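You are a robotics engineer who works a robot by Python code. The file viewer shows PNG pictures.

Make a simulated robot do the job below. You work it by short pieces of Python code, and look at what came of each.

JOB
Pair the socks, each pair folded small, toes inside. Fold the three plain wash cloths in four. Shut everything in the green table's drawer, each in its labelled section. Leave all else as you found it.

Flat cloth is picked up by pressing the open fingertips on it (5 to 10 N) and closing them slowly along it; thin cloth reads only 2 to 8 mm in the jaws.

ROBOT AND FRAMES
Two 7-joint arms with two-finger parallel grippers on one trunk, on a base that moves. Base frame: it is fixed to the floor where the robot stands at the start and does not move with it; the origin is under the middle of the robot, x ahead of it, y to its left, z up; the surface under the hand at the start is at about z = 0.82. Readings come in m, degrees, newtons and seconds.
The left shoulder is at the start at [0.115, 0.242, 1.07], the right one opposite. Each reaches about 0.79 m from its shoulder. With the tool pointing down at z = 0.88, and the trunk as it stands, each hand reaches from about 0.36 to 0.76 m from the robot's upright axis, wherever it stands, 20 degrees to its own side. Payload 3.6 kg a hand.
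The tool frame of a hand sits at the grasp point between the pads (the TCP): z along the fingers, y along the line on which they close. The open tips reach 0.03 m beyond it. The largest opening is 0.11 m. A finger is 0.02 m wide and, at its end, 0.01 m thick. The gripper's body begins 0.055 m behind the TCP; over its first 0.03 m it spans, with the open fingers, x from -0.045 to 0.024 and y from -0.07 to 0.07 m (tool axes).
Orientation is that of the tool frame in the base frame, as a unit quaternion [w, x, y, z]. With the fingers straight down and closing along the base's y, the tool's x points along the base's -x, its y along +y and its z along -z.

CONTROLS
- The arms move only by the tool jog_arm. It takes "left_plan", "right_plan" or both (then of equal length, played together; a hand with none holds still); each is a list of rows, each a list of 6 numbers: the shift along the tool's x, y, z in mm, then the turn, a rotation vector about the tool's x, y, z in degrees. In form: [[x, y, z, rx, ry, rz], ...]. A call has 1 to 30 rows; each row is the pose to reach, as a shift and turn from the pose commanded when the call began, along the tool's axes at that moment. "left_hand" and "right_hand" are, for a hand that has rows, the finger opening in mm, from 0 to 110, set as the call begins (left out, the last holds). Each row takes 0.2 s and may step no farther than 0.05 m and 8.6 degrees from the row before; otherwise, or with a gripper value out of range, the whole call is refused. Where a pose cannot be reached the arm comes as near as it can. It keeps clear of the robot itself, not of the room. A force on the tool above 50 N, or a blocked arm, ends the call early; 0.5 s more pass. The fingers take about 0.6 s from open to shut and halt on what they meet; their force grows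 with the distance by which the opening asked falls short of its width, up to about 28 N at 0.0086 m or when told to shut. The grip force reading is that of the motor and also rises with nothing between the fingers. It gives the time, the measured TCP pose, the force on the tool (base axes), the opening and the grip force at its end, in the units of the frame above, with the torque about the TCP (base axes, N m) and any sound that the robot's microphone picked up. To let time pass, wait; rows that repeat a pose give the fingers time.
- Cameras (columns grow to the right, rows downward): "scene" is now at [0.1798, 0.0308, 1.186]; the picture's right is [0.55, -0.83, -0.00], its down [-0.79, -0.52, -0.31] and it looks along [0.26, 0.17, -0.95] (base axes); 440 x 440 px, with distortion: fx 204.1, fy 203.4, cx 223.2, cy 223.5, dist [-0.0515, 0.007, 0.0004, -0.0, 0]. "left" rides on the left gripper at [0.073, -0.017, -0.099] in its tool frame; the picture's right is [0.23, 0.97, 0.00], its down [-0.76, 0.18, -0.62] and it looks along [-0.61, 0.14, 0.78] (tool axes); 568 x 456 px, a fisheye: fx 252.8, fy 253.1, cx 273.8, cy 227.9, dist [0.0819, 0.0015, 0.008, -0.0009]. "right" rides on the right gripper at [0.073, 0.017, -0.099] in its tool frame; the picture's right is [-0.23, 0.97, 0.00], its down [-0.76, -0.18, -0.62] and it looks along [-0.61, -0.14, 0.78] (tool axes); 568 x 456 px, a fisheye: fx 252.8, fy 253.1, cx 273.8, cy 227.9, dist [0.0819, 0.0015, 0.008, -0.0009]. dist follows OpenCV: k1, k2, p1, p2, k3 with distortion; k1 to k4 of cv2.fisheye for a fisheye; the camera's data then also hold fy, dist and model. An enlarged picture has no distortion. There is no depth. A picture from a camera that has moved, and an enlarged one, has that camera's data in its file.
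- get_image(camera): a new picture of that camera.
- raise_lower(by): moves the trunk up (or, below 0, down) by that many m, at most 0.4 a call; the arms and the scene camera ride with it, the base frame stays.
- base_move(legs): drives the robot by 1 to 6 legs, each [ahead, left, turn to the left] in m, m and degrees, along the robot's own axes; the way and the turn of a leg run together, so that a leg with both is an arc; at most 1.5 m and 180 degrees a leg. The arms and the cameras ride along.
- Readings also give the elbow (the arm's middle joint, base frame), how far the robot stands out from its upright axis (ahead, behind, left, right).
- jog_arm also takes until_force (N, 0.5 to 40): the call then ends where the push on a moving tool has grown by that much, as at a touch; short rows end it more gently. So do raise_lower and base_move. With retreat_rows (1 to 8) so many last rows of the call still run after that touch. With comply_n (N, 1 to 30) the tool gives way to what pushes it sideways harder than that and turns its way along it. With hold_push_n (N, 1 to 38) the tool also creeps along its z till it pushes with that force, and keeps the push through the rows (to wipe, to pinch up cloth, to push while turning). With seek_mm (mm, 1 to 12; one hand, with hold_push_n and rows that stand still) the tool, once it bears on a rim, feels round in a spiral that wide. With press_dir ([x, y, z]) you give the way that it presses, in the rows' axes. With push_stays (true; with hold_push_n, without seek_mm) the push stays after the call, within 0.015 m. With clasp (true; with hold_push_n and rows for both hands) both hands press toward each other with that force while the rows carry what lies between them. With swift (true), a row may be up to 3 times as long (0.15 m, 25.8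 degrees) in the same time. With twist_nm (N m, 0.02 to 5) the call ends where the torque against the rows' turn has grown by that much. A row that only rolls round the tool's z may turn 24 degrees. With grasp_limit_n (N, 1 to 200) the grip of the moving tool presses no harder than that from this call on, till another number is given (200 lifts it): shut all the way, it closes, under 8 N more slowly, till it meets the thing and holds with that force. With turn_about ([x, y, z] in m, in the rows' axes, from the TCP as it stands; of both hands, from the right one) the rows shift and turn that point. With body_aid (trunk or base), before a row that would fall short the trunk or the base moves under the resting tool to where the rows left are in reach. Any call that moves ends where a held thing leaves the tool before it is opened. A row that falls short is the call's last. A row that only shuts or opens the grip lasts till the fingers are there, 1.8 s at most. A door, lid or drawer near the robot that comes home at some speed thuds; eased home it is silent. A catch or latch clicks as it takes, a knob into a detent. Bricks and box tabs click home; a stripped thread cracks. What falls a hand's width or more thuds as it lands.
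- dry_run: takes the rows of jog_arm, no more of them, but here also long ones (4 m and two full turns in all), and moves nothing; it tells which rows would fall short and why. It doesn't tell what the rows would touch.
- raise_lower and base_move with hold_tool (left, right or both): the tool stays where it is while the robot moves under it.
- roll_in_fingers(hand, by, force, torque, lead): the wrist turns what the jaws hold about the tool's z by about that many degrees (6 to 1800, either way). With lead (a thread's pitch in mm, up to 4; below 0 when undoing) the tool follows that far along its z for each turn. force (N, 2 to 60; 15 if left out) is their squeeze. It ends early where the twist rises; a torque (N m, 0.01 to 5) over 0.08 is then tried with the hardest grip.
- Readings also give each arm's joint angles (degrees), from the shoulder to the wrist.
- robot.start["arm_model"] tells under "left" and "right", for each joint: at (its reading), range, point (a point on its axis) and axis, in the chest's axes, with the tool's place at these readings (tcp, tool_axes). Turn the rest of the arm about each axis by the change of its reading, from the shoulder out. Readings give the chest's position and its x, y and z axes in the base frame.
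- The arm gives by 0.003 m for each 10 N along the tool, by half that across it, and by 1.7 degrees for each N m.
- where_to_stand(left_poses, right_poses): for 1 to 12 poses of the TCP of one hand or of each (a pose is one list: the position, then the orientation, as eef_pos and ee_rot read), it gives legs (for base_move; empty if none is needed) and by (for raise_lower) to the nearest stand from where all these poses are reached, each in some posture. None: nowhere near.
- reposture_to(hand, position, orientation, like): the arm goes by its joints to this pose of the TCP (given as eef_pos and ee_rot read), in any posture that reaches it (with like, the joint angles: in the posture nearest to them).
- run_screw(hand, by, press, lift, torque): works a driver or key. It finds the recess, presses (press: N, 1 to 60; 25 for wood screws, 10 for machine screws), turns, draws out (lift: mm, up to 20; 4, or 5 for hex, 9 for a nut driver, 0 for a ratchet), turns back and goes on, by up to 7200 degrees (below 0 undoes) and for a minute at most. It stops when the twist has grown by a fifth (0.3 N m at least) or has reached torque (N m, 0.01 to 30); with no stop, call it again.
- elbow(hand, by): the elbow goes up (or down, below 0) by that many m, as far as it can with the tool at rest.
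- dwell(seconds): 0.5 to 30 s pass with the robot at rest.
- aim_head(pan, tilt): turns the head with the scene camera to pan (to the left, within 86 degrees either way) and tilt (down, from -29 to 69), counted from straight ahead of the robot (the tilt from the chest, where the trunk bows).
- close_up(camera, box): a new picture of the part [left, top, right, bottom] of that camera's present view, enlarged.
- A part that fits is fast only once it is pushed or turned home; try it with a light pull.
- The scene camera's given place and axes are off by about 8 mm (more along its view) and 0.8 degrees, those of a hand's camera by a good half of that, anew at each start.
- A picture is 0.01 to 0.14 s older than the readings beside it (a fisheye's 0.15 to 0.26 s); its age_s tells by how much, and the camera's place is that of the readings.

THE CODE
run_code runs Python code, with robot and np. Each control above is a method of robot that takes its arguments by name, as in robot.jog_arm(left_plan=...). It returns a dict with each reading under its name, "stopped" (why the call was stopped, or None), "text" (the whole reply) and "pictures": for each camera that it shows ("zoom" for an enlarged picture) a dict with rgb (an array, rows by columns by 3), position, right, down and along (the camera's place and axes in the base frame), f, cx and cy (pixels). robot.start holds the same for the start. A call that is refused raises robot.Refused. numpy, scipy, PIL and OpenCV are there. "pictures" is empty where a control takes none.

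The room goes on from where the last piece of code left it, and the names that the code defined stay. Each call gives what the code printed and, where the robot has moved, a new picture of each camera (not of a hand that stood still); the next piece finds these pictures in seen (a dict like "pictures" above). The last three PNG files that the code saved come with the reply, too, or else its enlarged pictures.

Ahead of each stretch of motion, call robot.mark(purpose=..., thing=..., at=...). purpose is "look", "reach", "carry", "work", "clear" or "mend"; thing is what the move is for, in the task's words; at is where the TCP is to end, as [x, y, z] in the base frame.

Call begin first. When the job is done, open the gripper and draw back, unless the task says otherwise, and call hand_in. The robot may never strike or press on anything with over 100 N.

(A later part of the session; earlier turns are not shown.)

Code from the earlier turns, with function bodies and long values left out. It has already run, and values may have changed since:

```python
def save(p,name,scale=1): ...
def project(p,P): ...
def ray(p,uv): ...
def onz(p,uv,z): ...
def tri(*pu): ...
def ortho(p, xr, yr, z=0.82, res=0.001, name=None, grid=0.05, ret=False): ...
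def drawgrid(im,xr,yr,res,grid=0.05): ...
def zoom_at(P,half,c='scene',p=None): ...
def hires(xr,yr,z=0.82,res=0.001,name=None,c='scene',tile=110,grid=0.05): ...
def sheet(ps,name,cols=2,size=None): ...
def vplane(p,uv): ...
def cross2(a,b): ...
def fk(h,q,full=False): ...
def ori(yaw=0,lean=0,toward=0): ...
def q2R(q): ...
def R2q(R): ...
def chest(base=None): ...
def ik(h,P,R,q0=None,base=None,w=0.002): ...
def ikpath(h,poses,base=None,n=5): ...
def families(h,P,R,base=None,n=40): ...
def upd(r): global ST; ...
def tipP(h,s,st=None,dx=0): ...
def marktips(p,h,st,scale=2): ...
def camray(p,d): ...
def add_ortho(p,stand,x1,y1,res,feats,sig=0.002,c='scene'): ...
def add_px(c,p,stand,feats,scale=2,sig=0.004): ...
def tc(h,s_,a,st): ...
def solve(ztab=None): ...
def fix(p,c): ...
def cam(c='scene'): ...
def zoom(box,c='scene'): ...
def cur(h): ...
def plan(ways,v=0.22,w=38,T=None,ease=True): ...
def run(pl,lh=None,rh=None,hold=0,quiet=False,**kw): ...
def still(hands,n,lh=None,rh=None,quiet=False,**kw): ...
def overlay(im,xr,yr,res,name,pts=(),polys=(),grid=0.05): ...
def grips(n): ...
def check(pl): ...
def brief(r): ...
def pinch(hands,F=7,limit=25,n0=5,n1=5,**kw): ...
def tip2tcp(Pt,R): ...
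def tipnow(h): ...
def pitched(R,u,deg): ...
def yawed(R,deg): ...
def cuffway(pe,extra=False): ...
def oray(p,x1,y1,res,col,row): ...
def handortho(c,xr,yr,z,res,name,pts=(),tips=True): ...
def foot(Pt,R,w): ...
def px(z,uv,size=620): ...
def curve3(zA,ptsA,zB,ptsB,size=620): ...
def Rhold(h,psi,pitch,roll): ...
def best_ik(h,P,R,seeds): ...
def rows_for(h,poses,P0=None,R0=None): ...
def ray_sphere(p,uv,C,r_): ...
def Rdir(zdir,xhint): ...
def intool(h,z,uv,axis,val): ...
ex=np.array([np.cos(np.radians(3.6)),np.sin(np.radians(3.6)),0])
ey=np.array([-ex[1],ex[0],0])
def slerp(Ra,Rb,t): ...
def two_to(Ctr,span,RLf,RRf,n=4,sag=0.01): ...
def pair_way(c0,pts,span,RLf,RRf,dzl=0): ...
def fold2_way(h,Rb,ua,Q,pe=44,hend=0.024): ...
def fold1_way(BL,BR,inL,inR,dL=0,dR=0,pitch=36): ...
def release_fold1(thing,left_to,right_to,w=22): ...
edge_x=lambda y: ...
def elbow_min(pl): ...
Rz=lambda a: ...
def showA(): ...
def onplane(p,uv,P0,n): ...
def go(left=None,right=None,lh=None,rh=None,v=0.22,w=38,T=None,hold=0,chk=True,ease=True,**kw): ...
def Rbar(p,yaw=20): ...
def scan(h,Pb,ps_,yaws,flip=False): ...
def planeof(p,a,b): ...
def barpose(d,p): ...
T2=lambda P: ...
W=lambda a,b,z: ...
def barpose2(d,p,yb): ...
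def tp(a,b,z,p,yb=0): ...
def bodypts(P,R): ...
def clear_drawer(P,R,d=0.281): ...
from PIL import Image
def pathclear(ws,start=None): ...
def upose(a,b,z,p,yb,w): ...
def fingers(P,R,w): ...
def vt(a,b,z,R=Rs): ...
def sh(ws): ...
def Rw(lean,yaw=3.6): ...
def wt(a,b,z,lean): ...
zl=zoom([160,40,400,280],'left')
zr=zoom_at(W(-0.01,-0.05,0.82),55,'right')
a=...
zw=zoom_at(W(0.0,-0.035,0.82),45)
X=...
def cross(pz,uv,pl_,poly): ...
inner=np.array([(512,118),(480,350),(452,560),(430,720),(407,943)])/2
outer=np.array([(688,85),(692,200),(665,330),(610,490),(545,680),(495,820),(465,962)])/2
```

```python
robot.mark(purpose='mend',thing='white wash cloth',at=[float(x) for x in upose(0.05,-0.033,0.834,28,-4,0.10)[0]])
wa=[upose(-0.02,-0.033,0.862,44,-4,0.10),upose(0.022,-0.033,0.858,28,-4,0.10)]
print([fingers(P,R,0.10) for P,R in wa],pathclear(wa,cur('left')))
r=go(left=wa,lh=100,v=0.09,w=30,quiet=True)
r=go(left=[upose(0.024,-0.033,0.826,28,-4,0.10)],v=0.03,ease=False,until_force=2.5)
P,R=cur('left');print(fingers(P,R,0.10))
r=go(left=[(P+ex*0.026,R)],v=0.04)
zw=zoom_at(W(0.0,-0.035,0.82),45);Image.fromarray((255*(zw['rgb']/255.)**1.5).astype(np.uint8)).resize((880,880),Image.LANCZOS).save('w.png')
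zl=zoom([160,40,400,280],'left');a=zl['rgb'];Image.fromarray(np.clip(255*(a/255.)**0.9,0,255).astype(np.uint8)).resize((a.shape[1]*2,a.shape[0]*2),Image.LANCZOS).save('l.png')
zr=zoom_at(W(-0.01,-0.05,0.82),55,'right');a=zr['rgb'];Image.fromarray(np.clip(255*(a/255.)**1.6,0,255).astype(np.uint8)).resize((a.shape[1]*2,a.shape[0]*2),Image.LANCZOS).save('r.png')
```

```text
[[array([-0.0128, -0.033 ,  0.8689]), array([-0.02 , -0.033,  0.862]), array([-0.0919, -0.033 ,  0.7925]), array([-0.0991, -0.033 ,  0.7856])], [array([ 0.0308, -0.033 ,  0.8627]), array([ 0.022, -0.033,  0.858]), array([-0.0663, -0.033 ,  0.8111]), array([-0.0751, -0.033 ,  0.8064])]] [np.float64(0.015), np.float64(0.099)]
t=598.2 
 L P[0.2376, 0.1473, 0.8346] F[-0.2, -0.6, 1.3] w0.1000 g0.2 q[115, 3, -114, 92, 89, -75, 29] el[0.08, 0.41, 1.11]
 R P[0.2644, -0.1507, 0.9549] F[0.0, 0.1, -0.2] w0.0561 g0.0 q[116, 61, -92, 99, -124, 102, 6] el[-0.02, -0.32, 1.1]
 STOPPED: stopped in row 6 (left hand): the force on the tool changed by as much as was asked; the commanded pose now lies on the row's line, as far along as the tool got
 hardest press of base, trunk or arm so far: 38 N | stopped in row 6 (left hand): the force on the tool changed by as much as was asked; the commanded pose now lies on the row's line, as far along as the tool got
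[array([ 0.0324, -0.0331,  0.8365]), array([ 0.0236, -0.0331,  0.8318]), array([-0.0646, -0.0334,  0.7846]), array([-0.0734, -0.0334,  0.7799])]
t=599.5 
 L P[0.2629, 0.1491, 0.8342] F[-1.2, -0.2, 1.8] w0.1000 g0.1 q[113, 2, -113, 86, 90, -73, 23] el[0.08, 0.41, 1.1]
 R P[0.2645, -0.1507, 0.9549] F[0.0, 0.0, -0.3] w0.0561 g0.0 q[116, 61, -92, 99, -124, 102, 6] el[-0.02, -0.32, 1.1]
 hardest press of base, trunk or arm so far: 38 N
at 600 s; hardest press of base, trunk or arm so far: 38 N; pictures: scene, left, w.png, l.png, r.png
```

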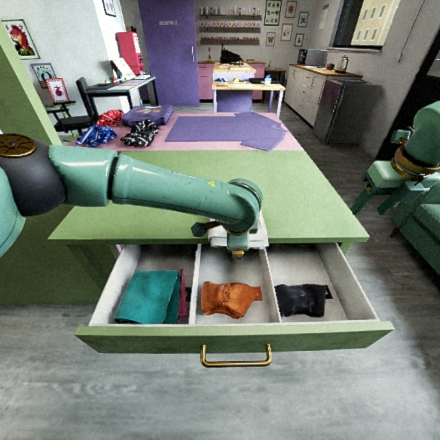

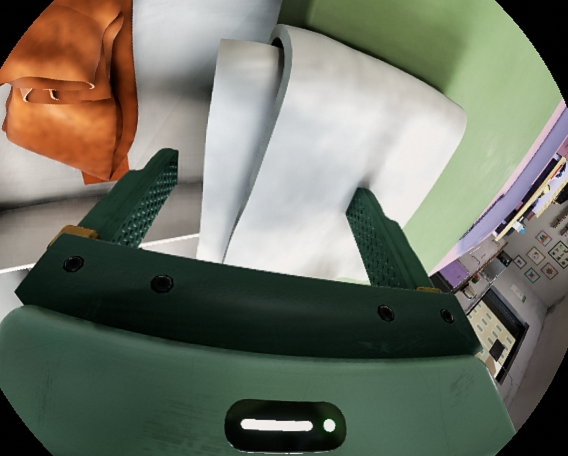

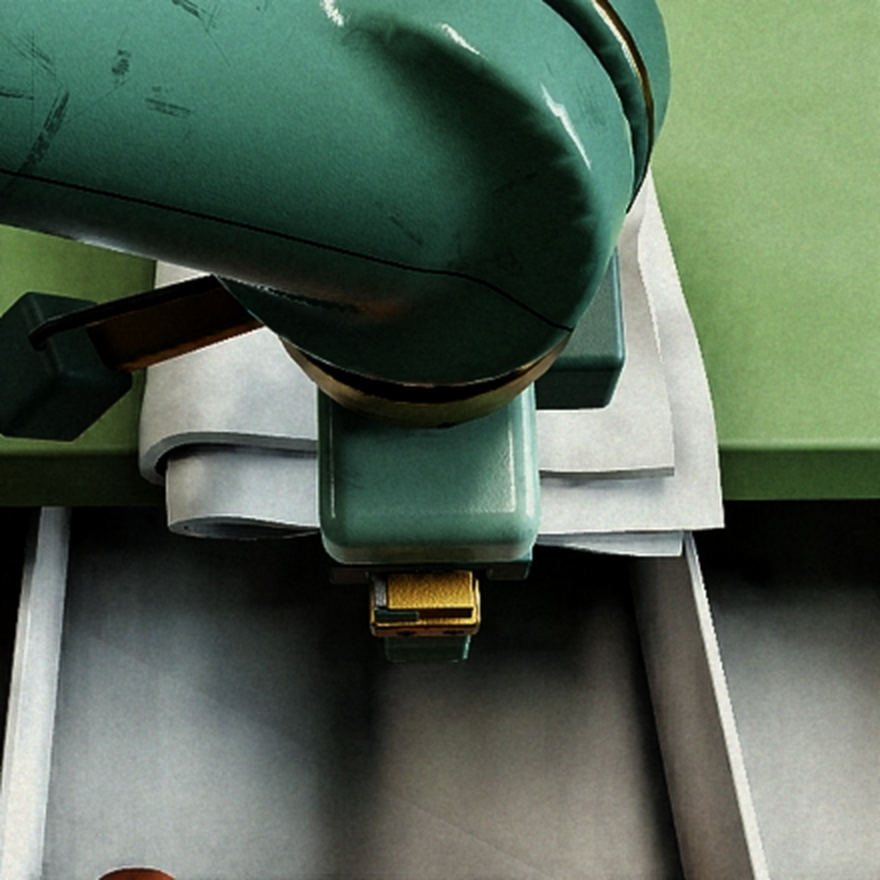

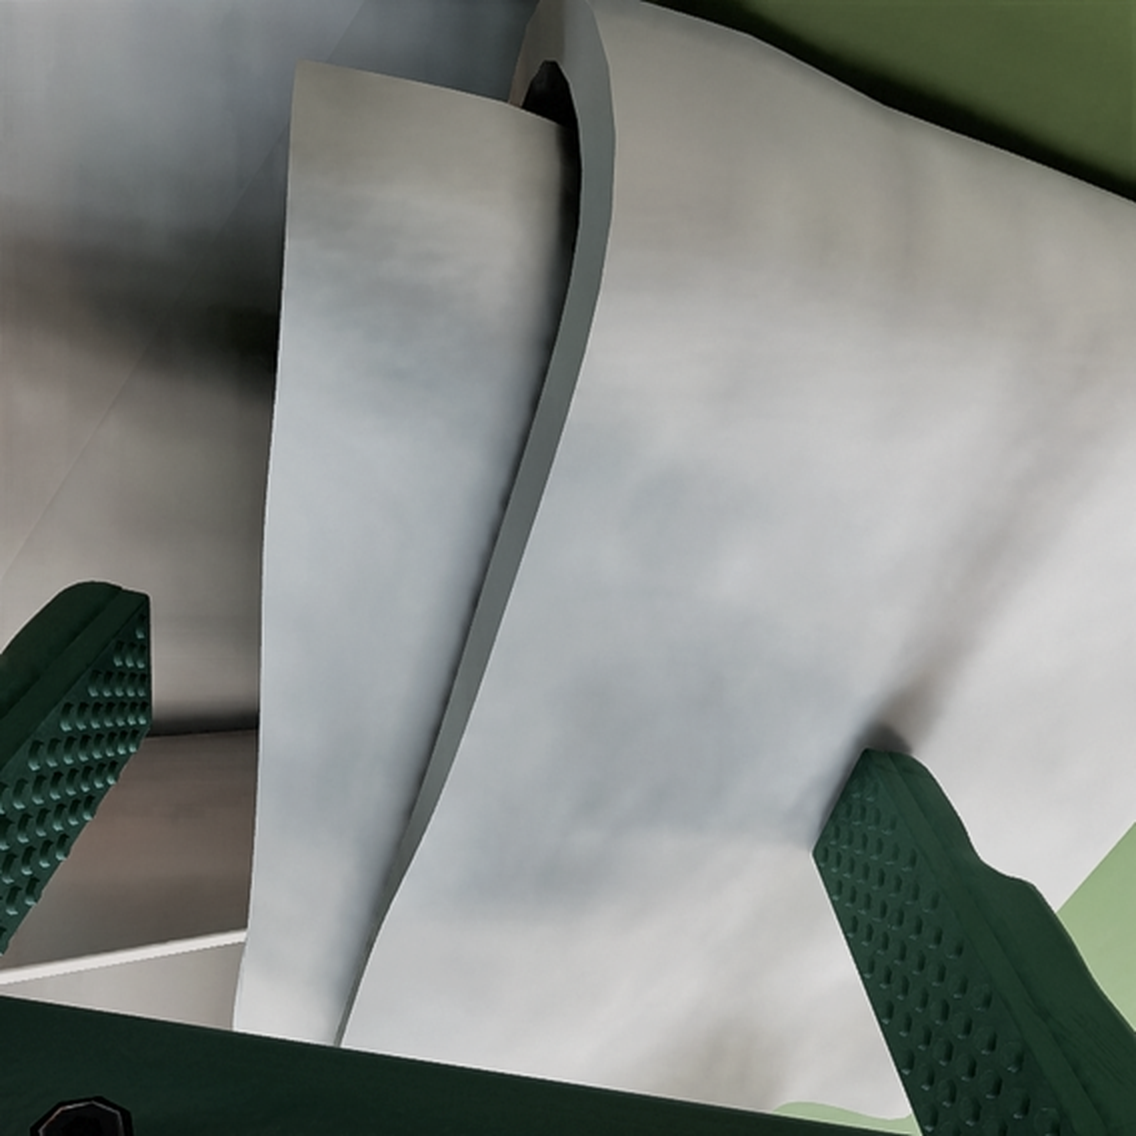

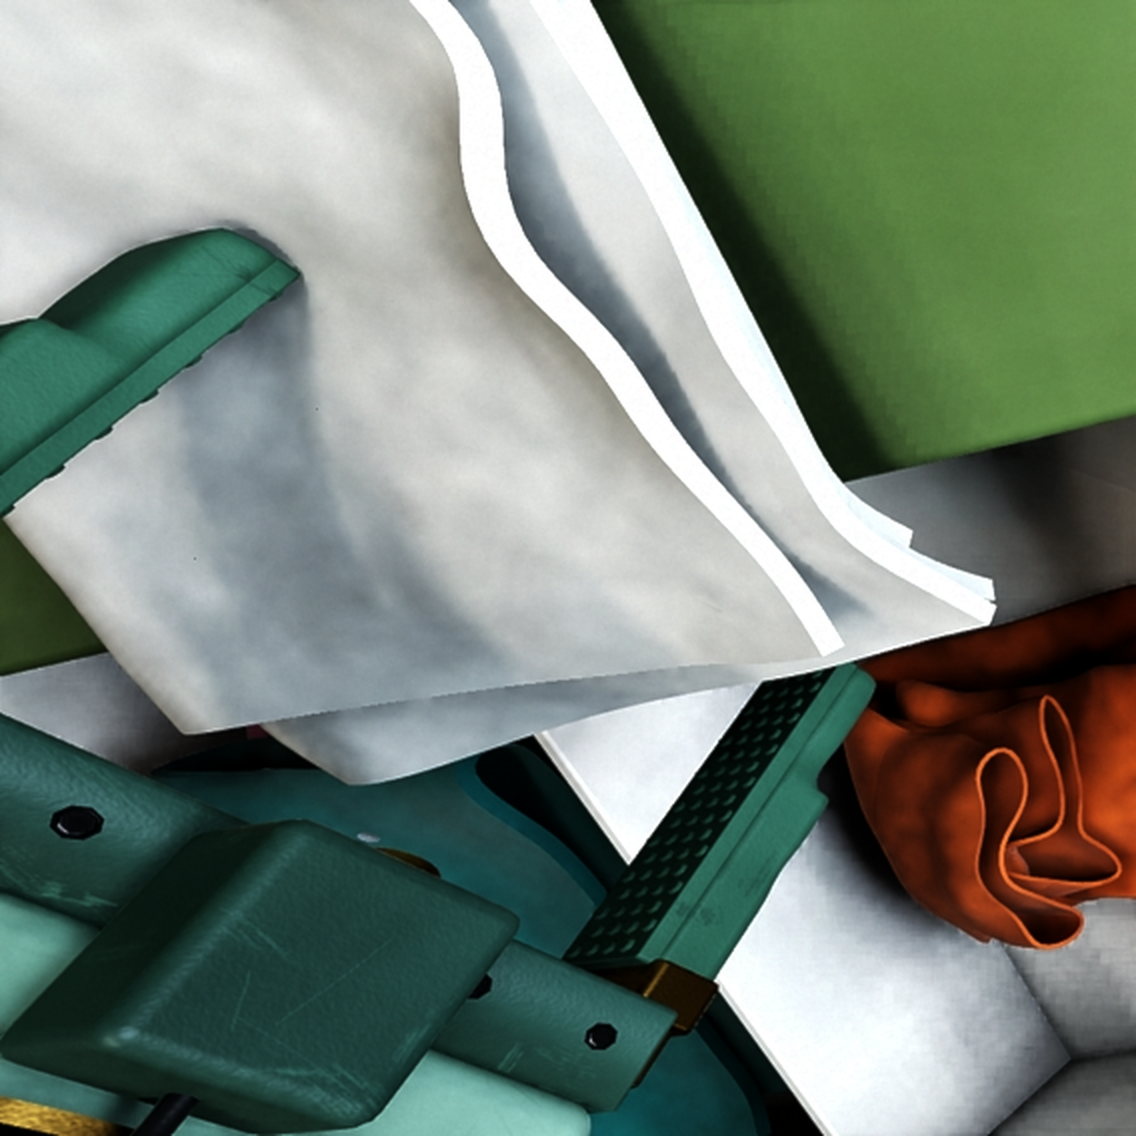

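```python
inner=np.array([(298,62),(283,300),(265,540),(257,800),(235,1030)])/2
outer=np.array([(600,20),(595,200),(560,370),(490,590),(420,830),(340,1045)])/2
for uv in[(200,519),(315,529),(545,533),(722,527)]: print('inner',uv,cross(zw,px(zw,uv,880),zl,inner))
for uv in[(200,437),(315,443),(545,472),(672,470)]: print('outer',uv,cross(zw,px(zw,uv,880),zl,outer))
def lpose(a,b,z,p,yb,w):
    R=Rbar(p,yb);return (tip2tcp(W(a,b,z)+R[:,1]*w/2,R),R)
ws=[lpose(-0.036,-0.033,0.779,40,-4,0.10),lpose(-0.013,-0.033,0.778,54,-4,0.10),lpose(-0.008,-0.033,0.785,60,-4,0.10)]
for P,R in ws: print(fingers(P,R,0.10),clear_drawer(P,R))
```

```text
inner (200, 519) (array([-0.0378,  0.0291,  0.8311]), 0.0001)
inner (315, 529) (array([-0.0372, -0.0009,  0.8263]), 0.0)
inner (545, 533) (array([-0.0385, -0.061 ,  0.8254]), 0.0001)
inner (722, 527) (array([-0.0237, -0.1111,  0.7977]), 0.009)
outer (200, 437) (array([-0.0262,  0.0288,  0.8498]), 0.0)
outer (315, 443) (array([-0.0303, -0.0007,  0.8515]), 0.0)
outer (545, 472) (array([-0.0263, -0.0613,  0.8342]), 0.0011)
outer (672, 470) (array([-0.0114, -0.0991,  0.8119]), 0.0058)
[array([ 0.0483, -0.033 ,  0.8497]), array([ 0.0406, -0.033 ,  0.8433]), array([-0.036, -0.033,  0.779]), array([-0.0437, -0.033 ,  0.7726])] (np.float64(0.103), 0.83)
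[array([ 0.0517, -0.033 ,  0.867 ]), array([ 0.0458, -0.033 ,  0.8589]), array([-0.013, -0.033,  0.778]), array([-0.0189, -0.033 ,  0.7699])] (9, 0.811)
[array([ 0.047 , -0.033 ,  0.8803]), array([ 0.042 , -0.033 ,  0.8716]), array([-0.008, -0.033,  0.785]), array([-0.013 , -0.033 ,  0.7763])] (9, 0.809)
at 600 s; hardest press of base, trunk or arm so far: 38 N; pictures: none, as the robot has not moved
```

```python
ws=[lpose(-0.034,-0.033,0.784,42,-4,0.10),tp(0.007,-0.033,0.834,58,-4)]
print([fingers(P,R,0.10) for P,R in ws],pathclear(ws,cur('left')))
robot.mark(purpose='reach',thing='white wash cloth',at=[float(x) for x in ws[-1][0]])
r=go(left=ws,v=0.08,w=30,quiet=True)
r=still(['left'],1,lh=0,grasp_limit_n=22)
zl=zoom([160,60,340,280],'left');a=zl['rgb'];Image.fromarray(np.clip(255*(a/255.)**0.55,0,255).astype(np.uint8)).resize((a.shape[1]*2,a.shape[0]*2),Image.LANCZOS).save('l.png')
zr=zoom_at(W(-0.01,-0.05,0.82),55,'right');a=zr['rgb'];Image.fromarray(np.clip(255*(a/255.)**1.6,0,255).astype(np.uint8)).resize((a.shape[1]*2,a.shape[0]*2),Image.LANCZOS).save('r.png')
```

```text
[[array([ 0.0477, -0.033 ,  0.8576]), array([ 0.0403, -0.033 ,  0.8509]), array([-0.034, -0.033,  0.784]), array([-0.0414, -0.033 ,  0.7773])], [array([ 0.0388, -0.033 ,  0.8849]), array([ 0.0335, -0.033 ,  0.8764]), array([-0.0195, -0.033 ,  0.7916]), array([-0.0248, -0.033 ,  0.7831])]] [np.float64(0.081), np.float64(0.109)]
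t=604.4 
 L P[0.2541, 0.1487, 0.8491] F[0.1, -0.5, 0.7] w0.0101 g20.7 q[115, -2, -123, 100, 60, -89, 61] el[0.08, 0.39, 1.11]
 R P[0.2647, -0.1507, 0.9548] F[0.4, 0.5, -0.6] w0.0561 g0.0 q[116, 61, -92, 99, -124, 102, 6] el[-0.02, -0.32, 1.11]
 hardest press of base, trunk or arm so far: 38 N
at 605 s; hardest press of base, trunk or arm so far: 38 N; pictures: scene, left, l.png, r.png
```

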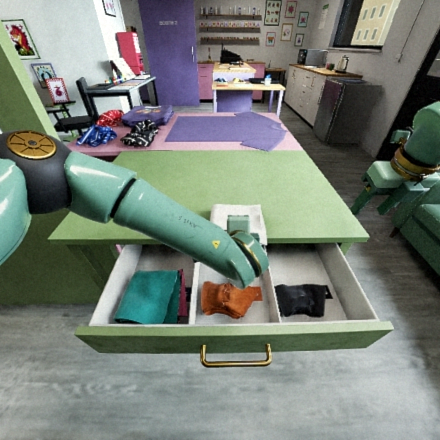

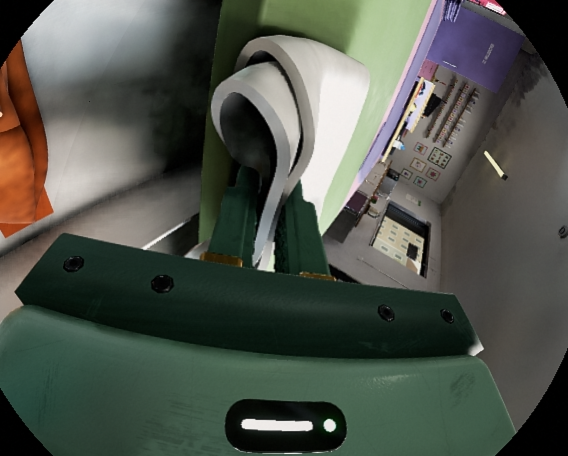

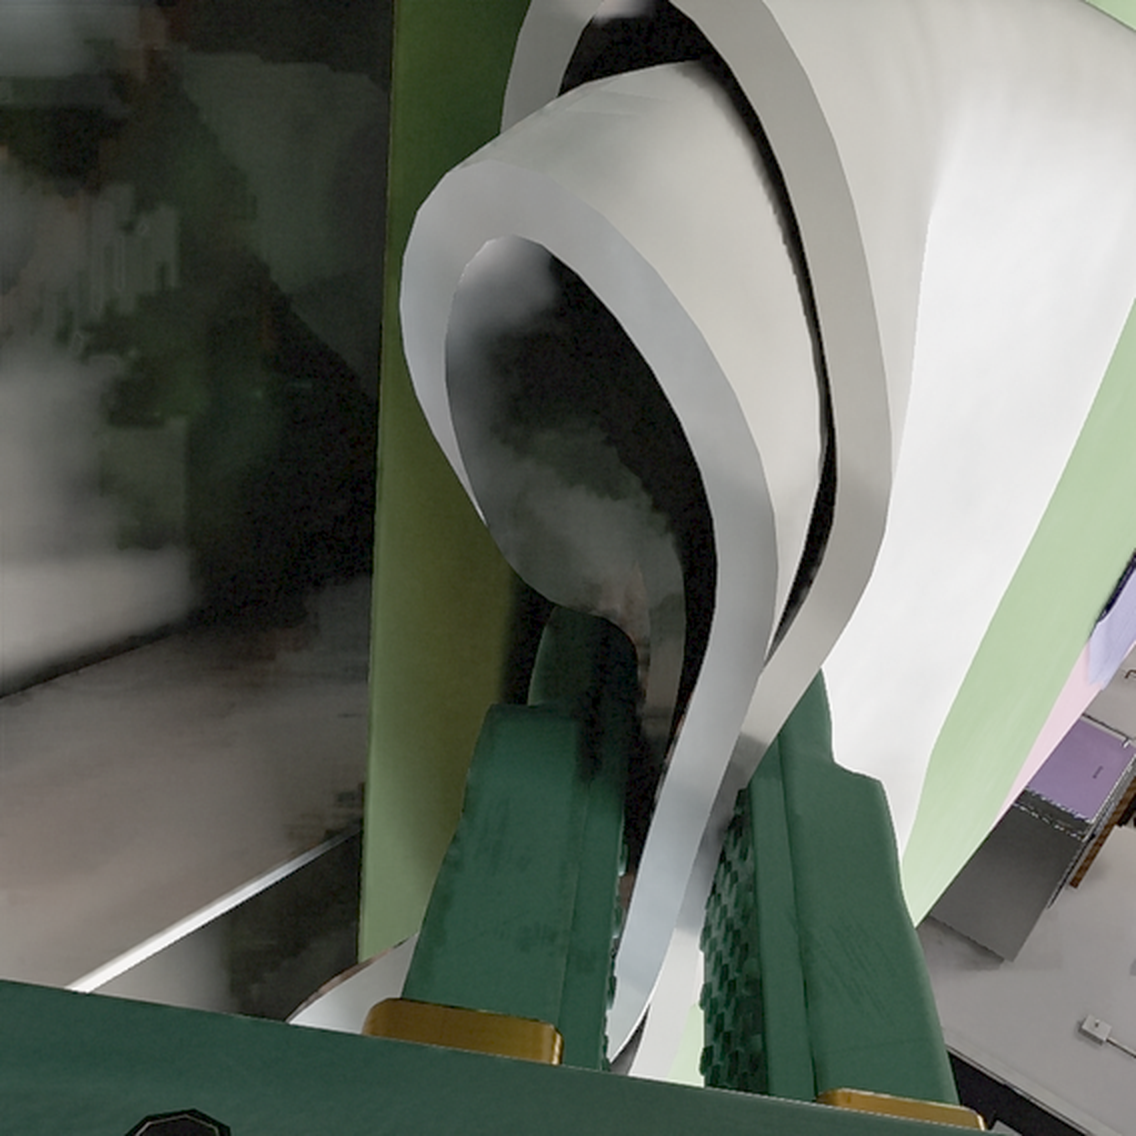

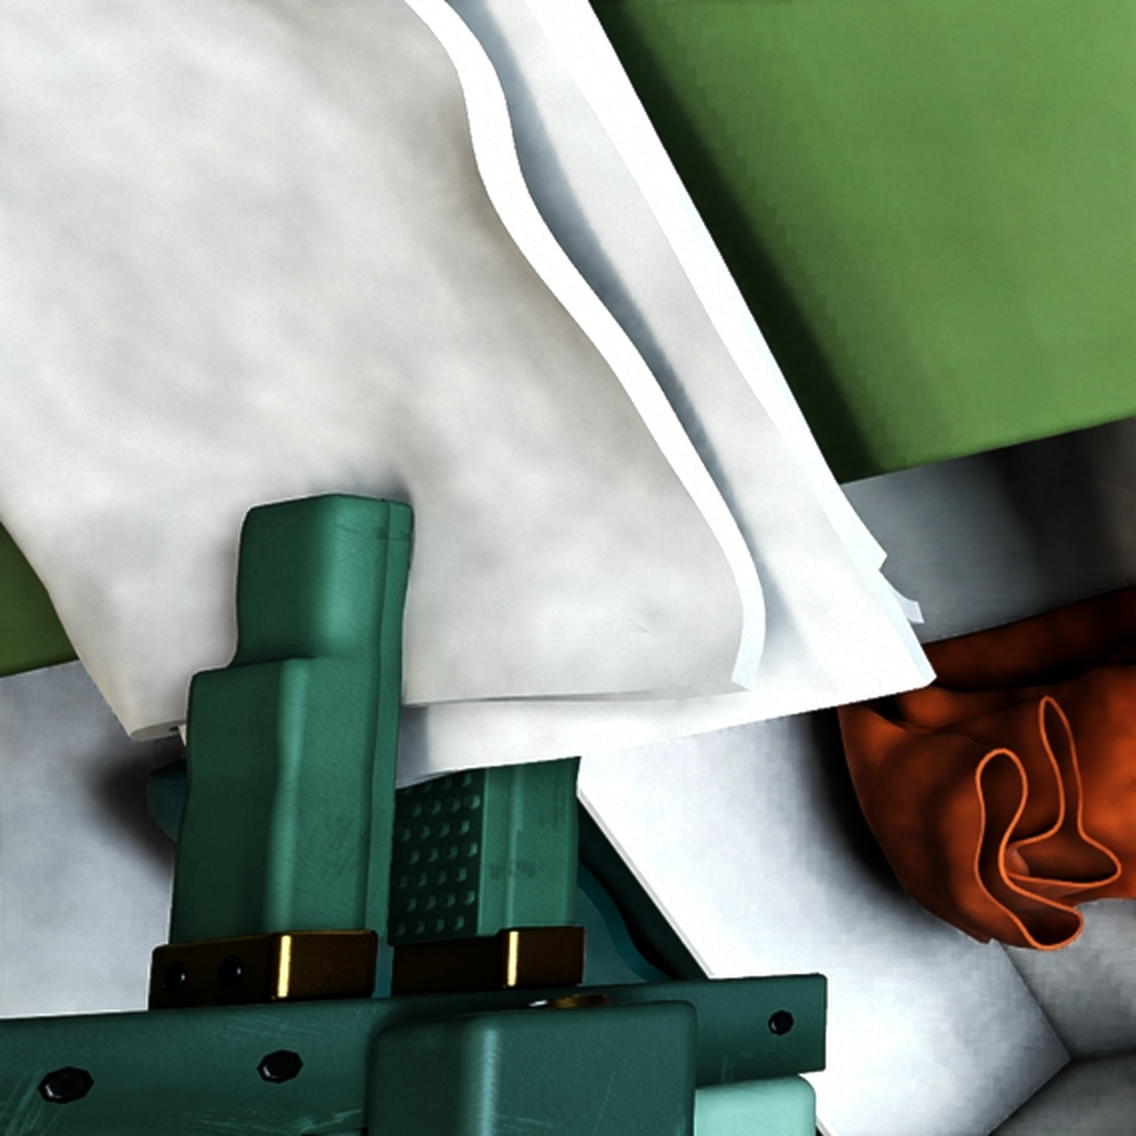

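```python
robot.mark(purpose='carry',thing='white wash cloth',at=[float(x) for x in tp(-0.135,0.189,0.765,10,-4)[0]])
r=go(left=[tp(-0.012,-0.031,0.868,55,-4),tp(-0.03,-0.015,0.895,50,-4)],v=0.09,w=25)
zl=zoom([140,30,380,290],'left');a=zl['rgb'];Image.fromarray(np.clip(255*(a/255.)**0.7,0,255).astype(np.uint8)).resize((a.shape[1]*2,a.shape[0]*2),Image.LANCZOS).save('l.png')
zr=zoom_at(W(-0.01,-0.04,0.865),65,'right');a=zr['rgb'];Image.fromarray(np.clip(255*(a/255.)**1.6,0,255).astype(np.uint8)).resize((a.shape[1]*2,a.shape[0]*2),Image.LANCZOS).save('r.png')
```

```text
t=606.3 
 L P[0.2187, 0.1644, 0.9147] F[0.3, -0.3, -0.3] w0.0101 g20.0 q[125, 5, -115, 111, 76, -90, 54] el[0.07, 0.43, 1.17]
 R P[0.2647, -0.1508, 0.9547] F[0.1, 0.2, -0.4] w0.0561 g0.0 q[116, 61, -92, 99, -124, 102, 6] el[-0.02, -0.32, 1.11]
 hardest press of base, trunk or arm so far: 38 N
at 606 s; hardest press of base, trunk or arm so far: 38 N; pictures: scene, left, l.png, r.png
```

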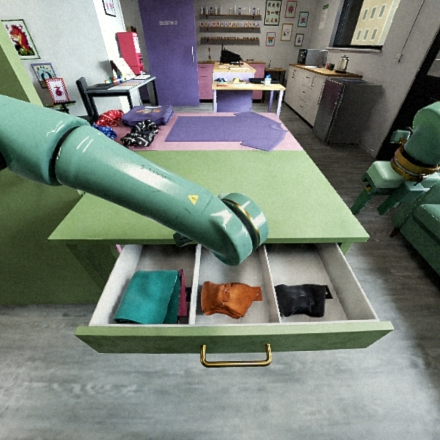

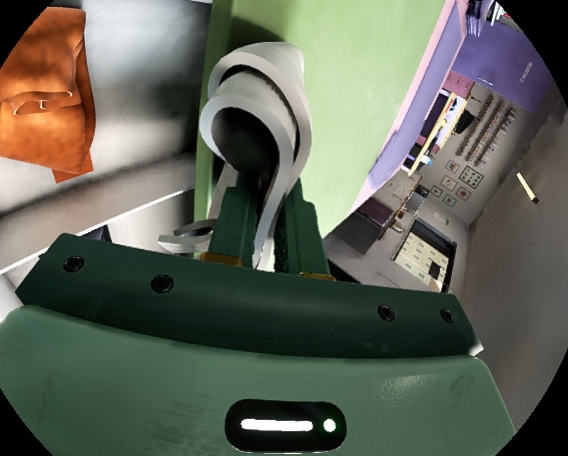

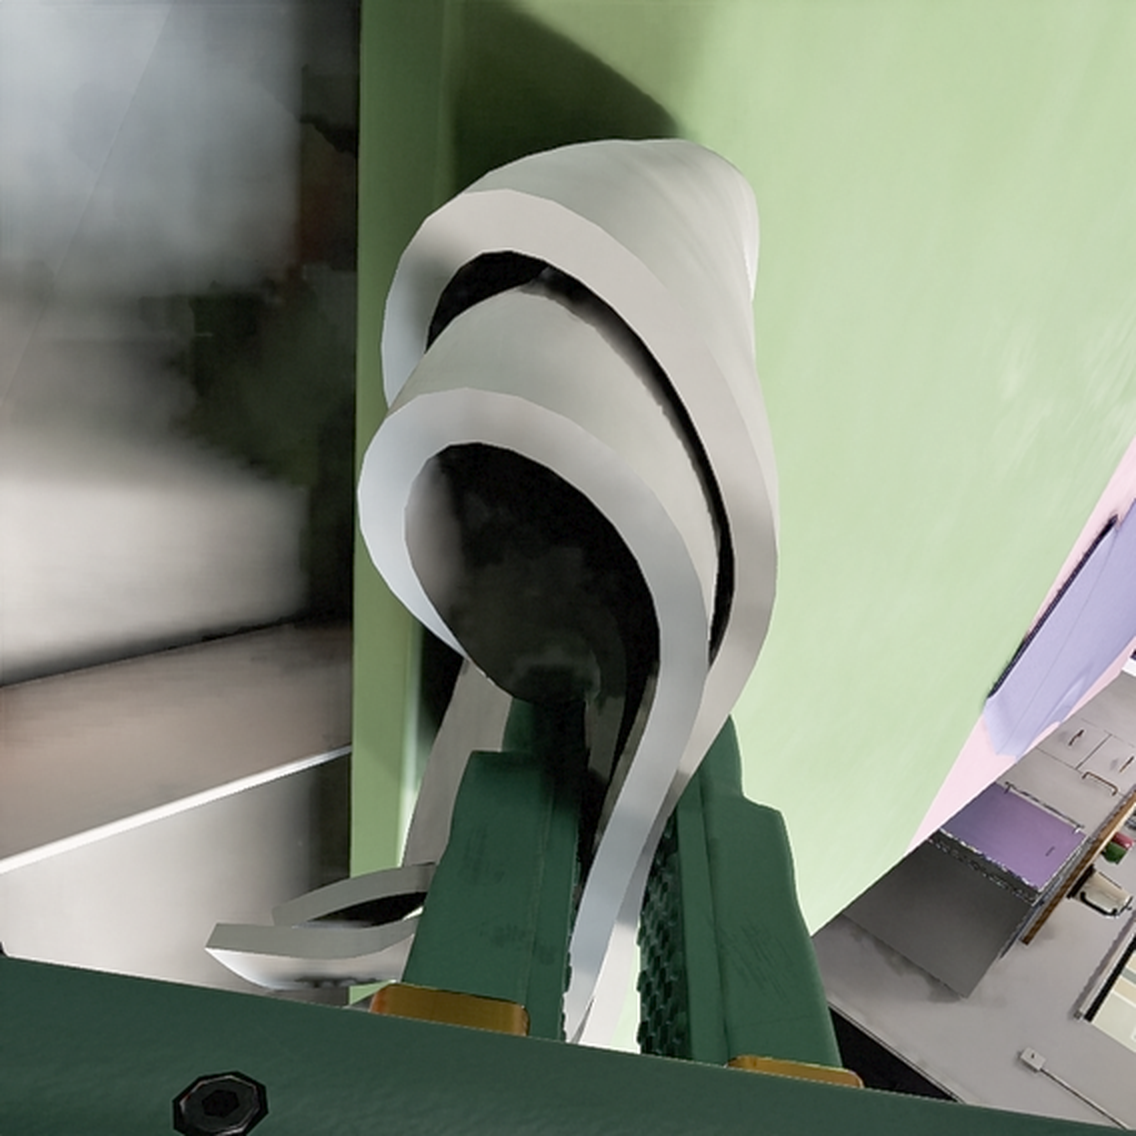

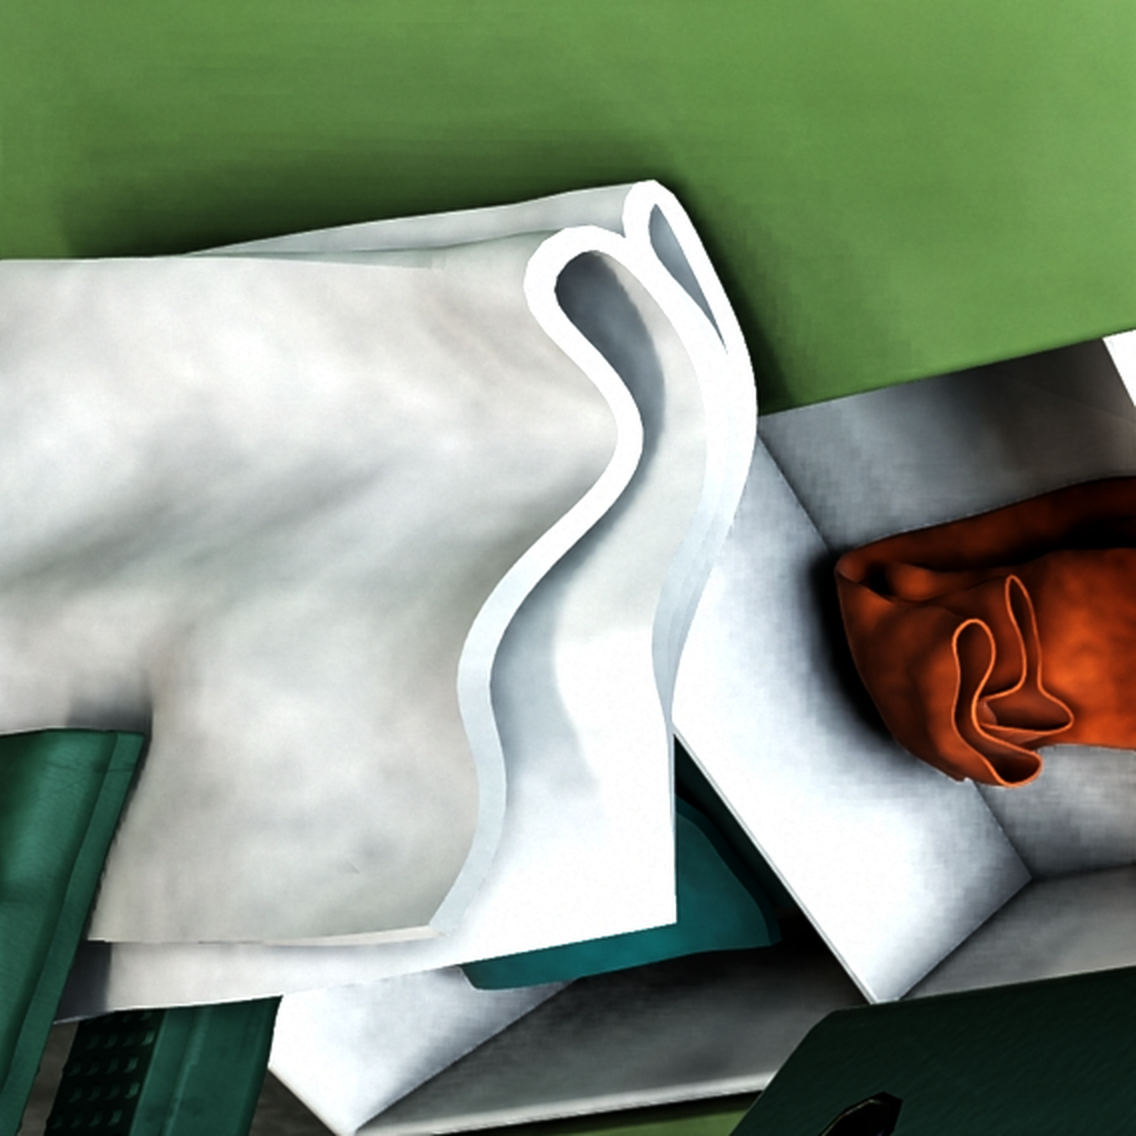

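```python
wc=[tp(-0.062,0.05,0.915,46,-4),tp(-0.07,0.16,0.905,43,-4),tp(-0.06,0.186,0.875,49,-4)]
r=go(left=wc,v=0.11,w=25)
z=zoom_at(W(-0.06,0.19,0.78),75);Image.fromarray(z['rgb']).resize((880,880),Image.LANCZOS).save('z.png')
l=cam('left');Image.fromarray(l['rgb']).resize((1136,912),Image.LANCZOS).save('l.png')
zr=zoom_at(W(-0.07,0.19,0.80),45,'right');a=zr['rgb'];Image.fromarray(np.clip(255*(a/255.)**1.3,0,255).astype(np.uint8)).resize((a.shape[1]*2,a.shape[0]*2),Image.LANCZOS).save('r.png')
```

```text
t=609.1 
 L P[0.176, 0.3634, 0.8953] F[0.4, -0.3, -0.4] w0.0101 g20.4 q[125, 46, -124, 138, 56, -85, 43] el[-0.01, 0.63, 1.14]
 R P[0.2646, -0.1505, 0.9549] F[0.2, 0.2, -0.1] w0.0561 g0.0 q[116, 61, -92, 99, -124, 102, 6] el[-0.02, -0.32, 1.1]
 hardest press of base, trunk or arm so far: 38 N
at 610 s; hardest press of base, trunk or arm so far: 38 N; pictures: scene, left, z.png, l.png, r.png
```

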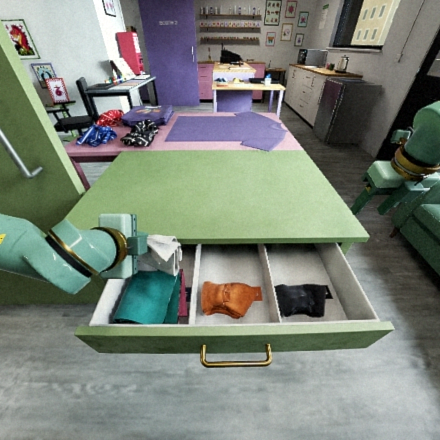

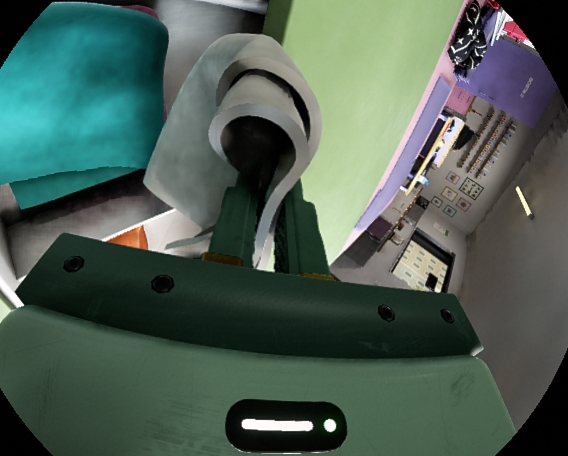

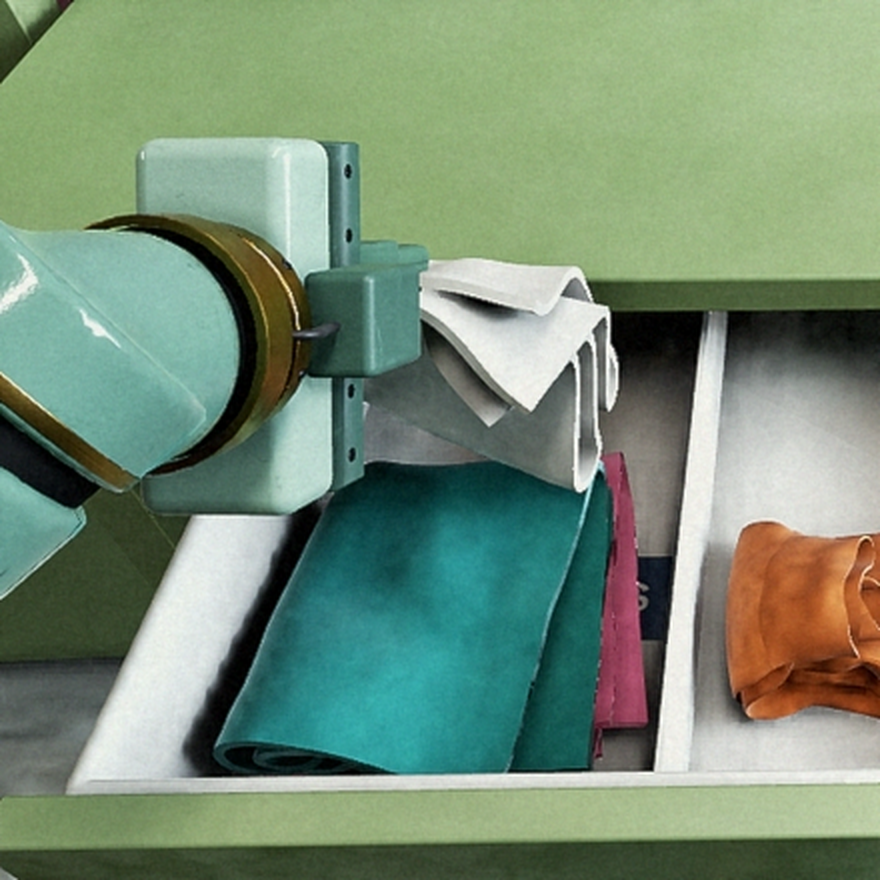

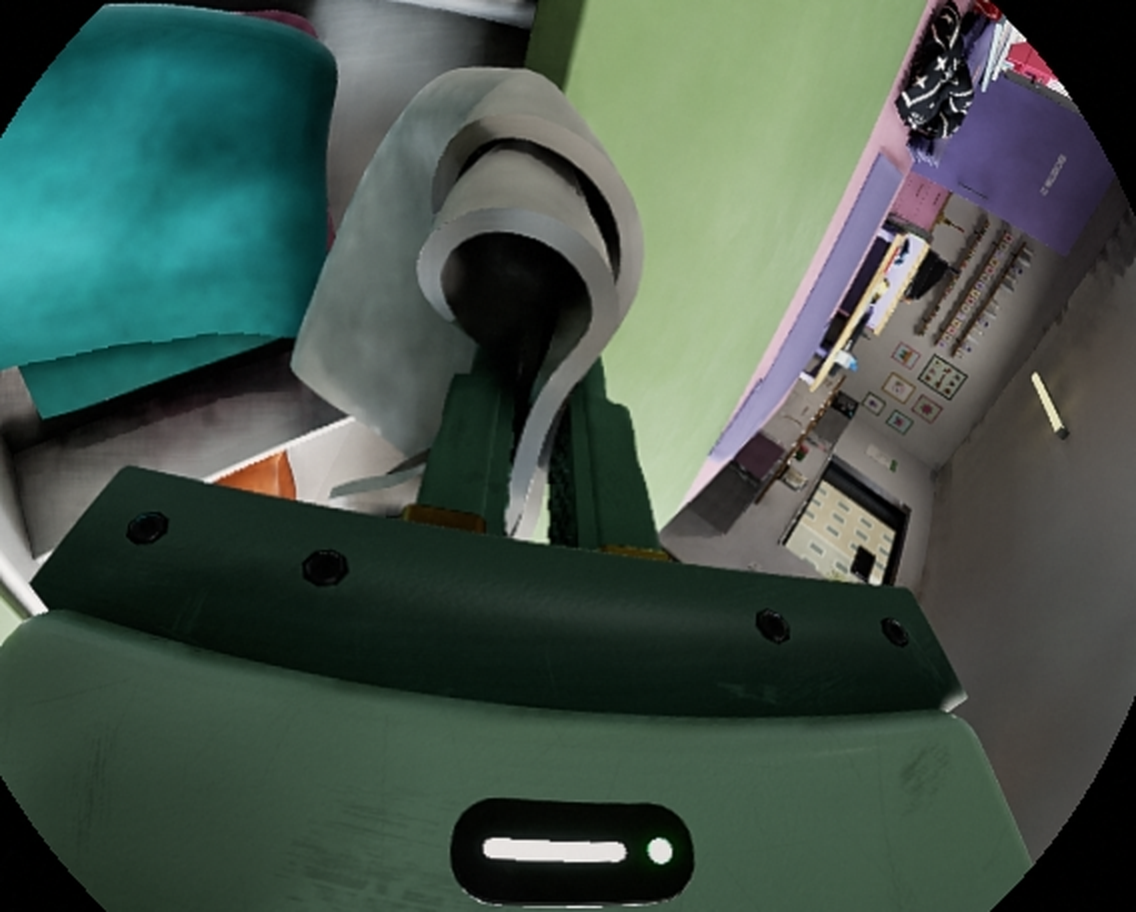

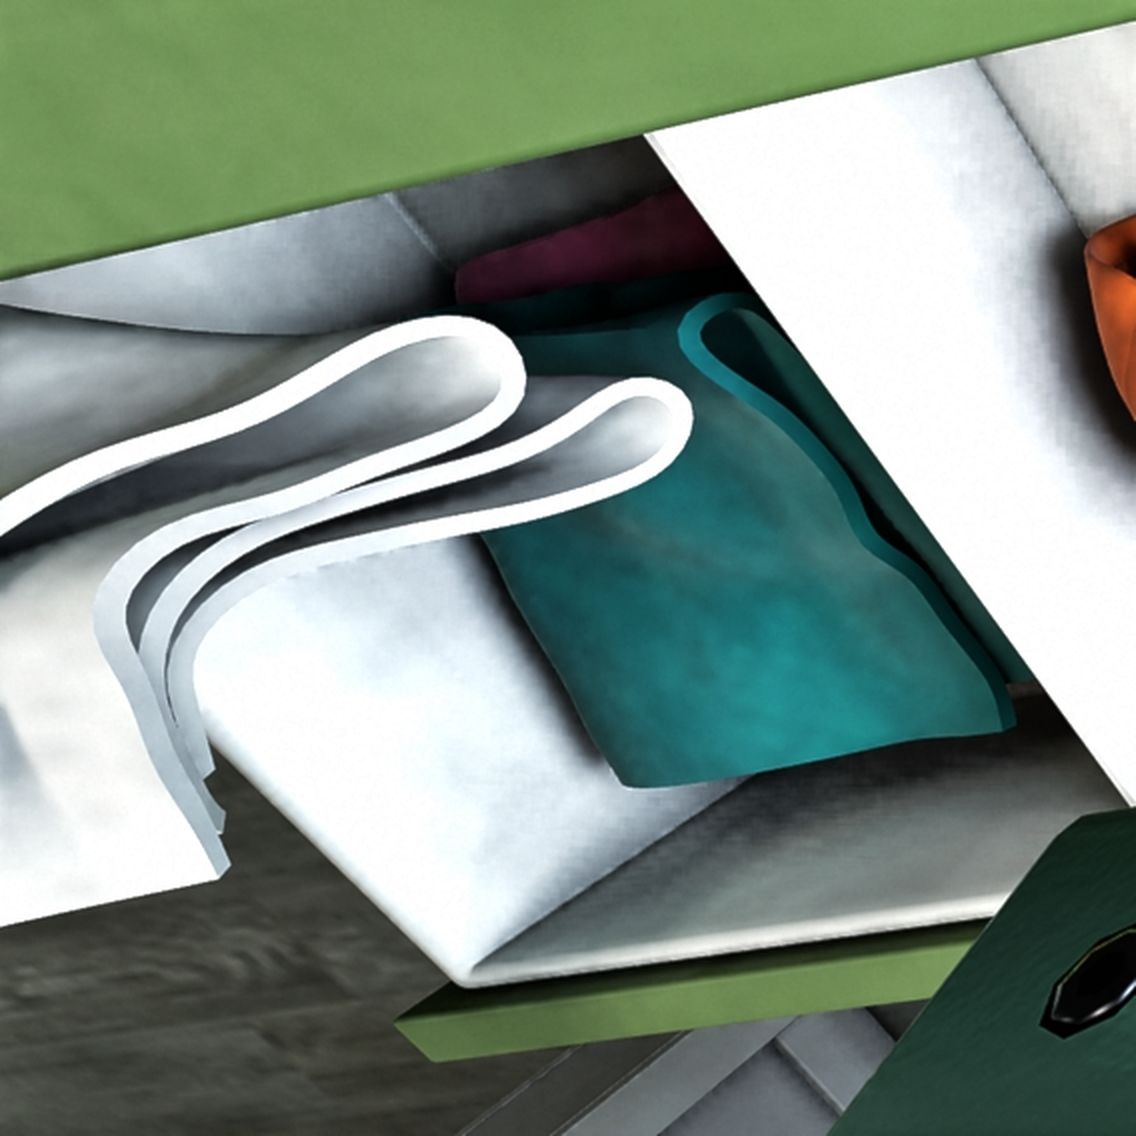

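```python
X,e=tri((l,np.array((293,366))/2),(z,px(z,(582,492),880)));print('low corner',T2(X),e)
X,e=tri((zr,np.array((688,425))/2),(z,px(z,(584,490),880)));print('low corner r',T2(X),e)
X,e=tri((zr,np.array((520,365))/2),(z,px(z,(612,408),880)));print('upper fold corner r',T2(X),e)
X,e=tri((zr,np.array((700,300))/2),(z,px(z,(600,462),880)));print('teal FR r',T2(X),e)
X,e=tri((zr,np.array((622,785))/2),(z,px(z,(216,745),880)));print('teal NL r',T2(X),e)
print(T2(tipnow('left')))
```

```text
low corner [-0.0846  0.1296  0.7665] [0.00026807123341425124, 0.0002702820747011433]
low corner r [-0.0734  0.1335  0.7565] [0.003237462698759196, 0.003237524293972874]
upper fold corner r [-0.0448  0.1213  0.7821] [0.004058292074814358, 0.004058308176973187]
teal FR r [-0.0464  0.1324  0.7389] [0.0027713076390859554, 0.002771410852732603]
teal NL r [-0.1829  0.2648  0.7444] [0.00268205035773239, 0.0026821435686732653]
[-0.06    0.1863  0.8756]
at 610 s; hardest press of base, trunk or arm so far: 38 N; pictures: none, as the robot has not moved
```

```python
w2=[tp(-0.036,0.186,0.862,54,-4),tp(-0.024,0.186,0.852,56,-4),tp(-0.022,0.186,0.841,56,-4)]
lay=[tp(-0.055,0.186,0.837,48,-4),tp(-0.095,0.187,0.826,35,-4),tp(-0.125,0.187,0.804,24,-4),tp(-0.142,0.187,0.780,17,-4)]
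print(pathclear(w2+lay,cur('left')),check(plan({'left':w2+lay})))
r=go(left=w2,v=0.06,w=20,quiet=True)
r=go(left=lay,v=0.09,w=25)
z=zoom_at(W(-0.09,0.19,0.74),70);Image.fromarray(z['rgb']).resize((880,880),Image.LANCZOS).save('z.png')
l=cam('left');Image.fromarray(l['rgb']).resize((1136,912),Image.LANCZOS).save('l.png')
zr=zoom_at(W(-0.10,0.19,0.77),45,'right');a=zr['rgb'];Image.fromarray(np.clip(255*(a/255.)**1.1,0,255).astype(np.uint8)).resize((a.shape[1]*2,a.shape[0]*2),Image.LANCZOS).save('r.png')
```

```text
[np.float64(0.102), np.float64(0.085), np.float64(0.074), np.float64(0.074), np.float64(0.065), np.float64(0.062), np.float64(0.049)] True
t=615.0 
 L P[0.1081, 0.3602, 0.8084] F[0.5, -0.1, -0.2] w0.0101 g20.3 q[119, 45, -124, 133, 82, -74, 26] el[-0.0, 0.63, 1.11]
 R P[0.2646, -0.1506, 0.9549] F[0.2, 0.2, -0.3] w0.0561 g0.0 q[116, 61, -92, 99, -124, 102, 6] el[-0.02, -0.32, 1.1]
 hardest press of base, trunk or arm so far: 38 N
at 615 s; hardest press of base, trunk or arm so far: 38 N; pictures: scene, left, z.png, l.png, r.png
```

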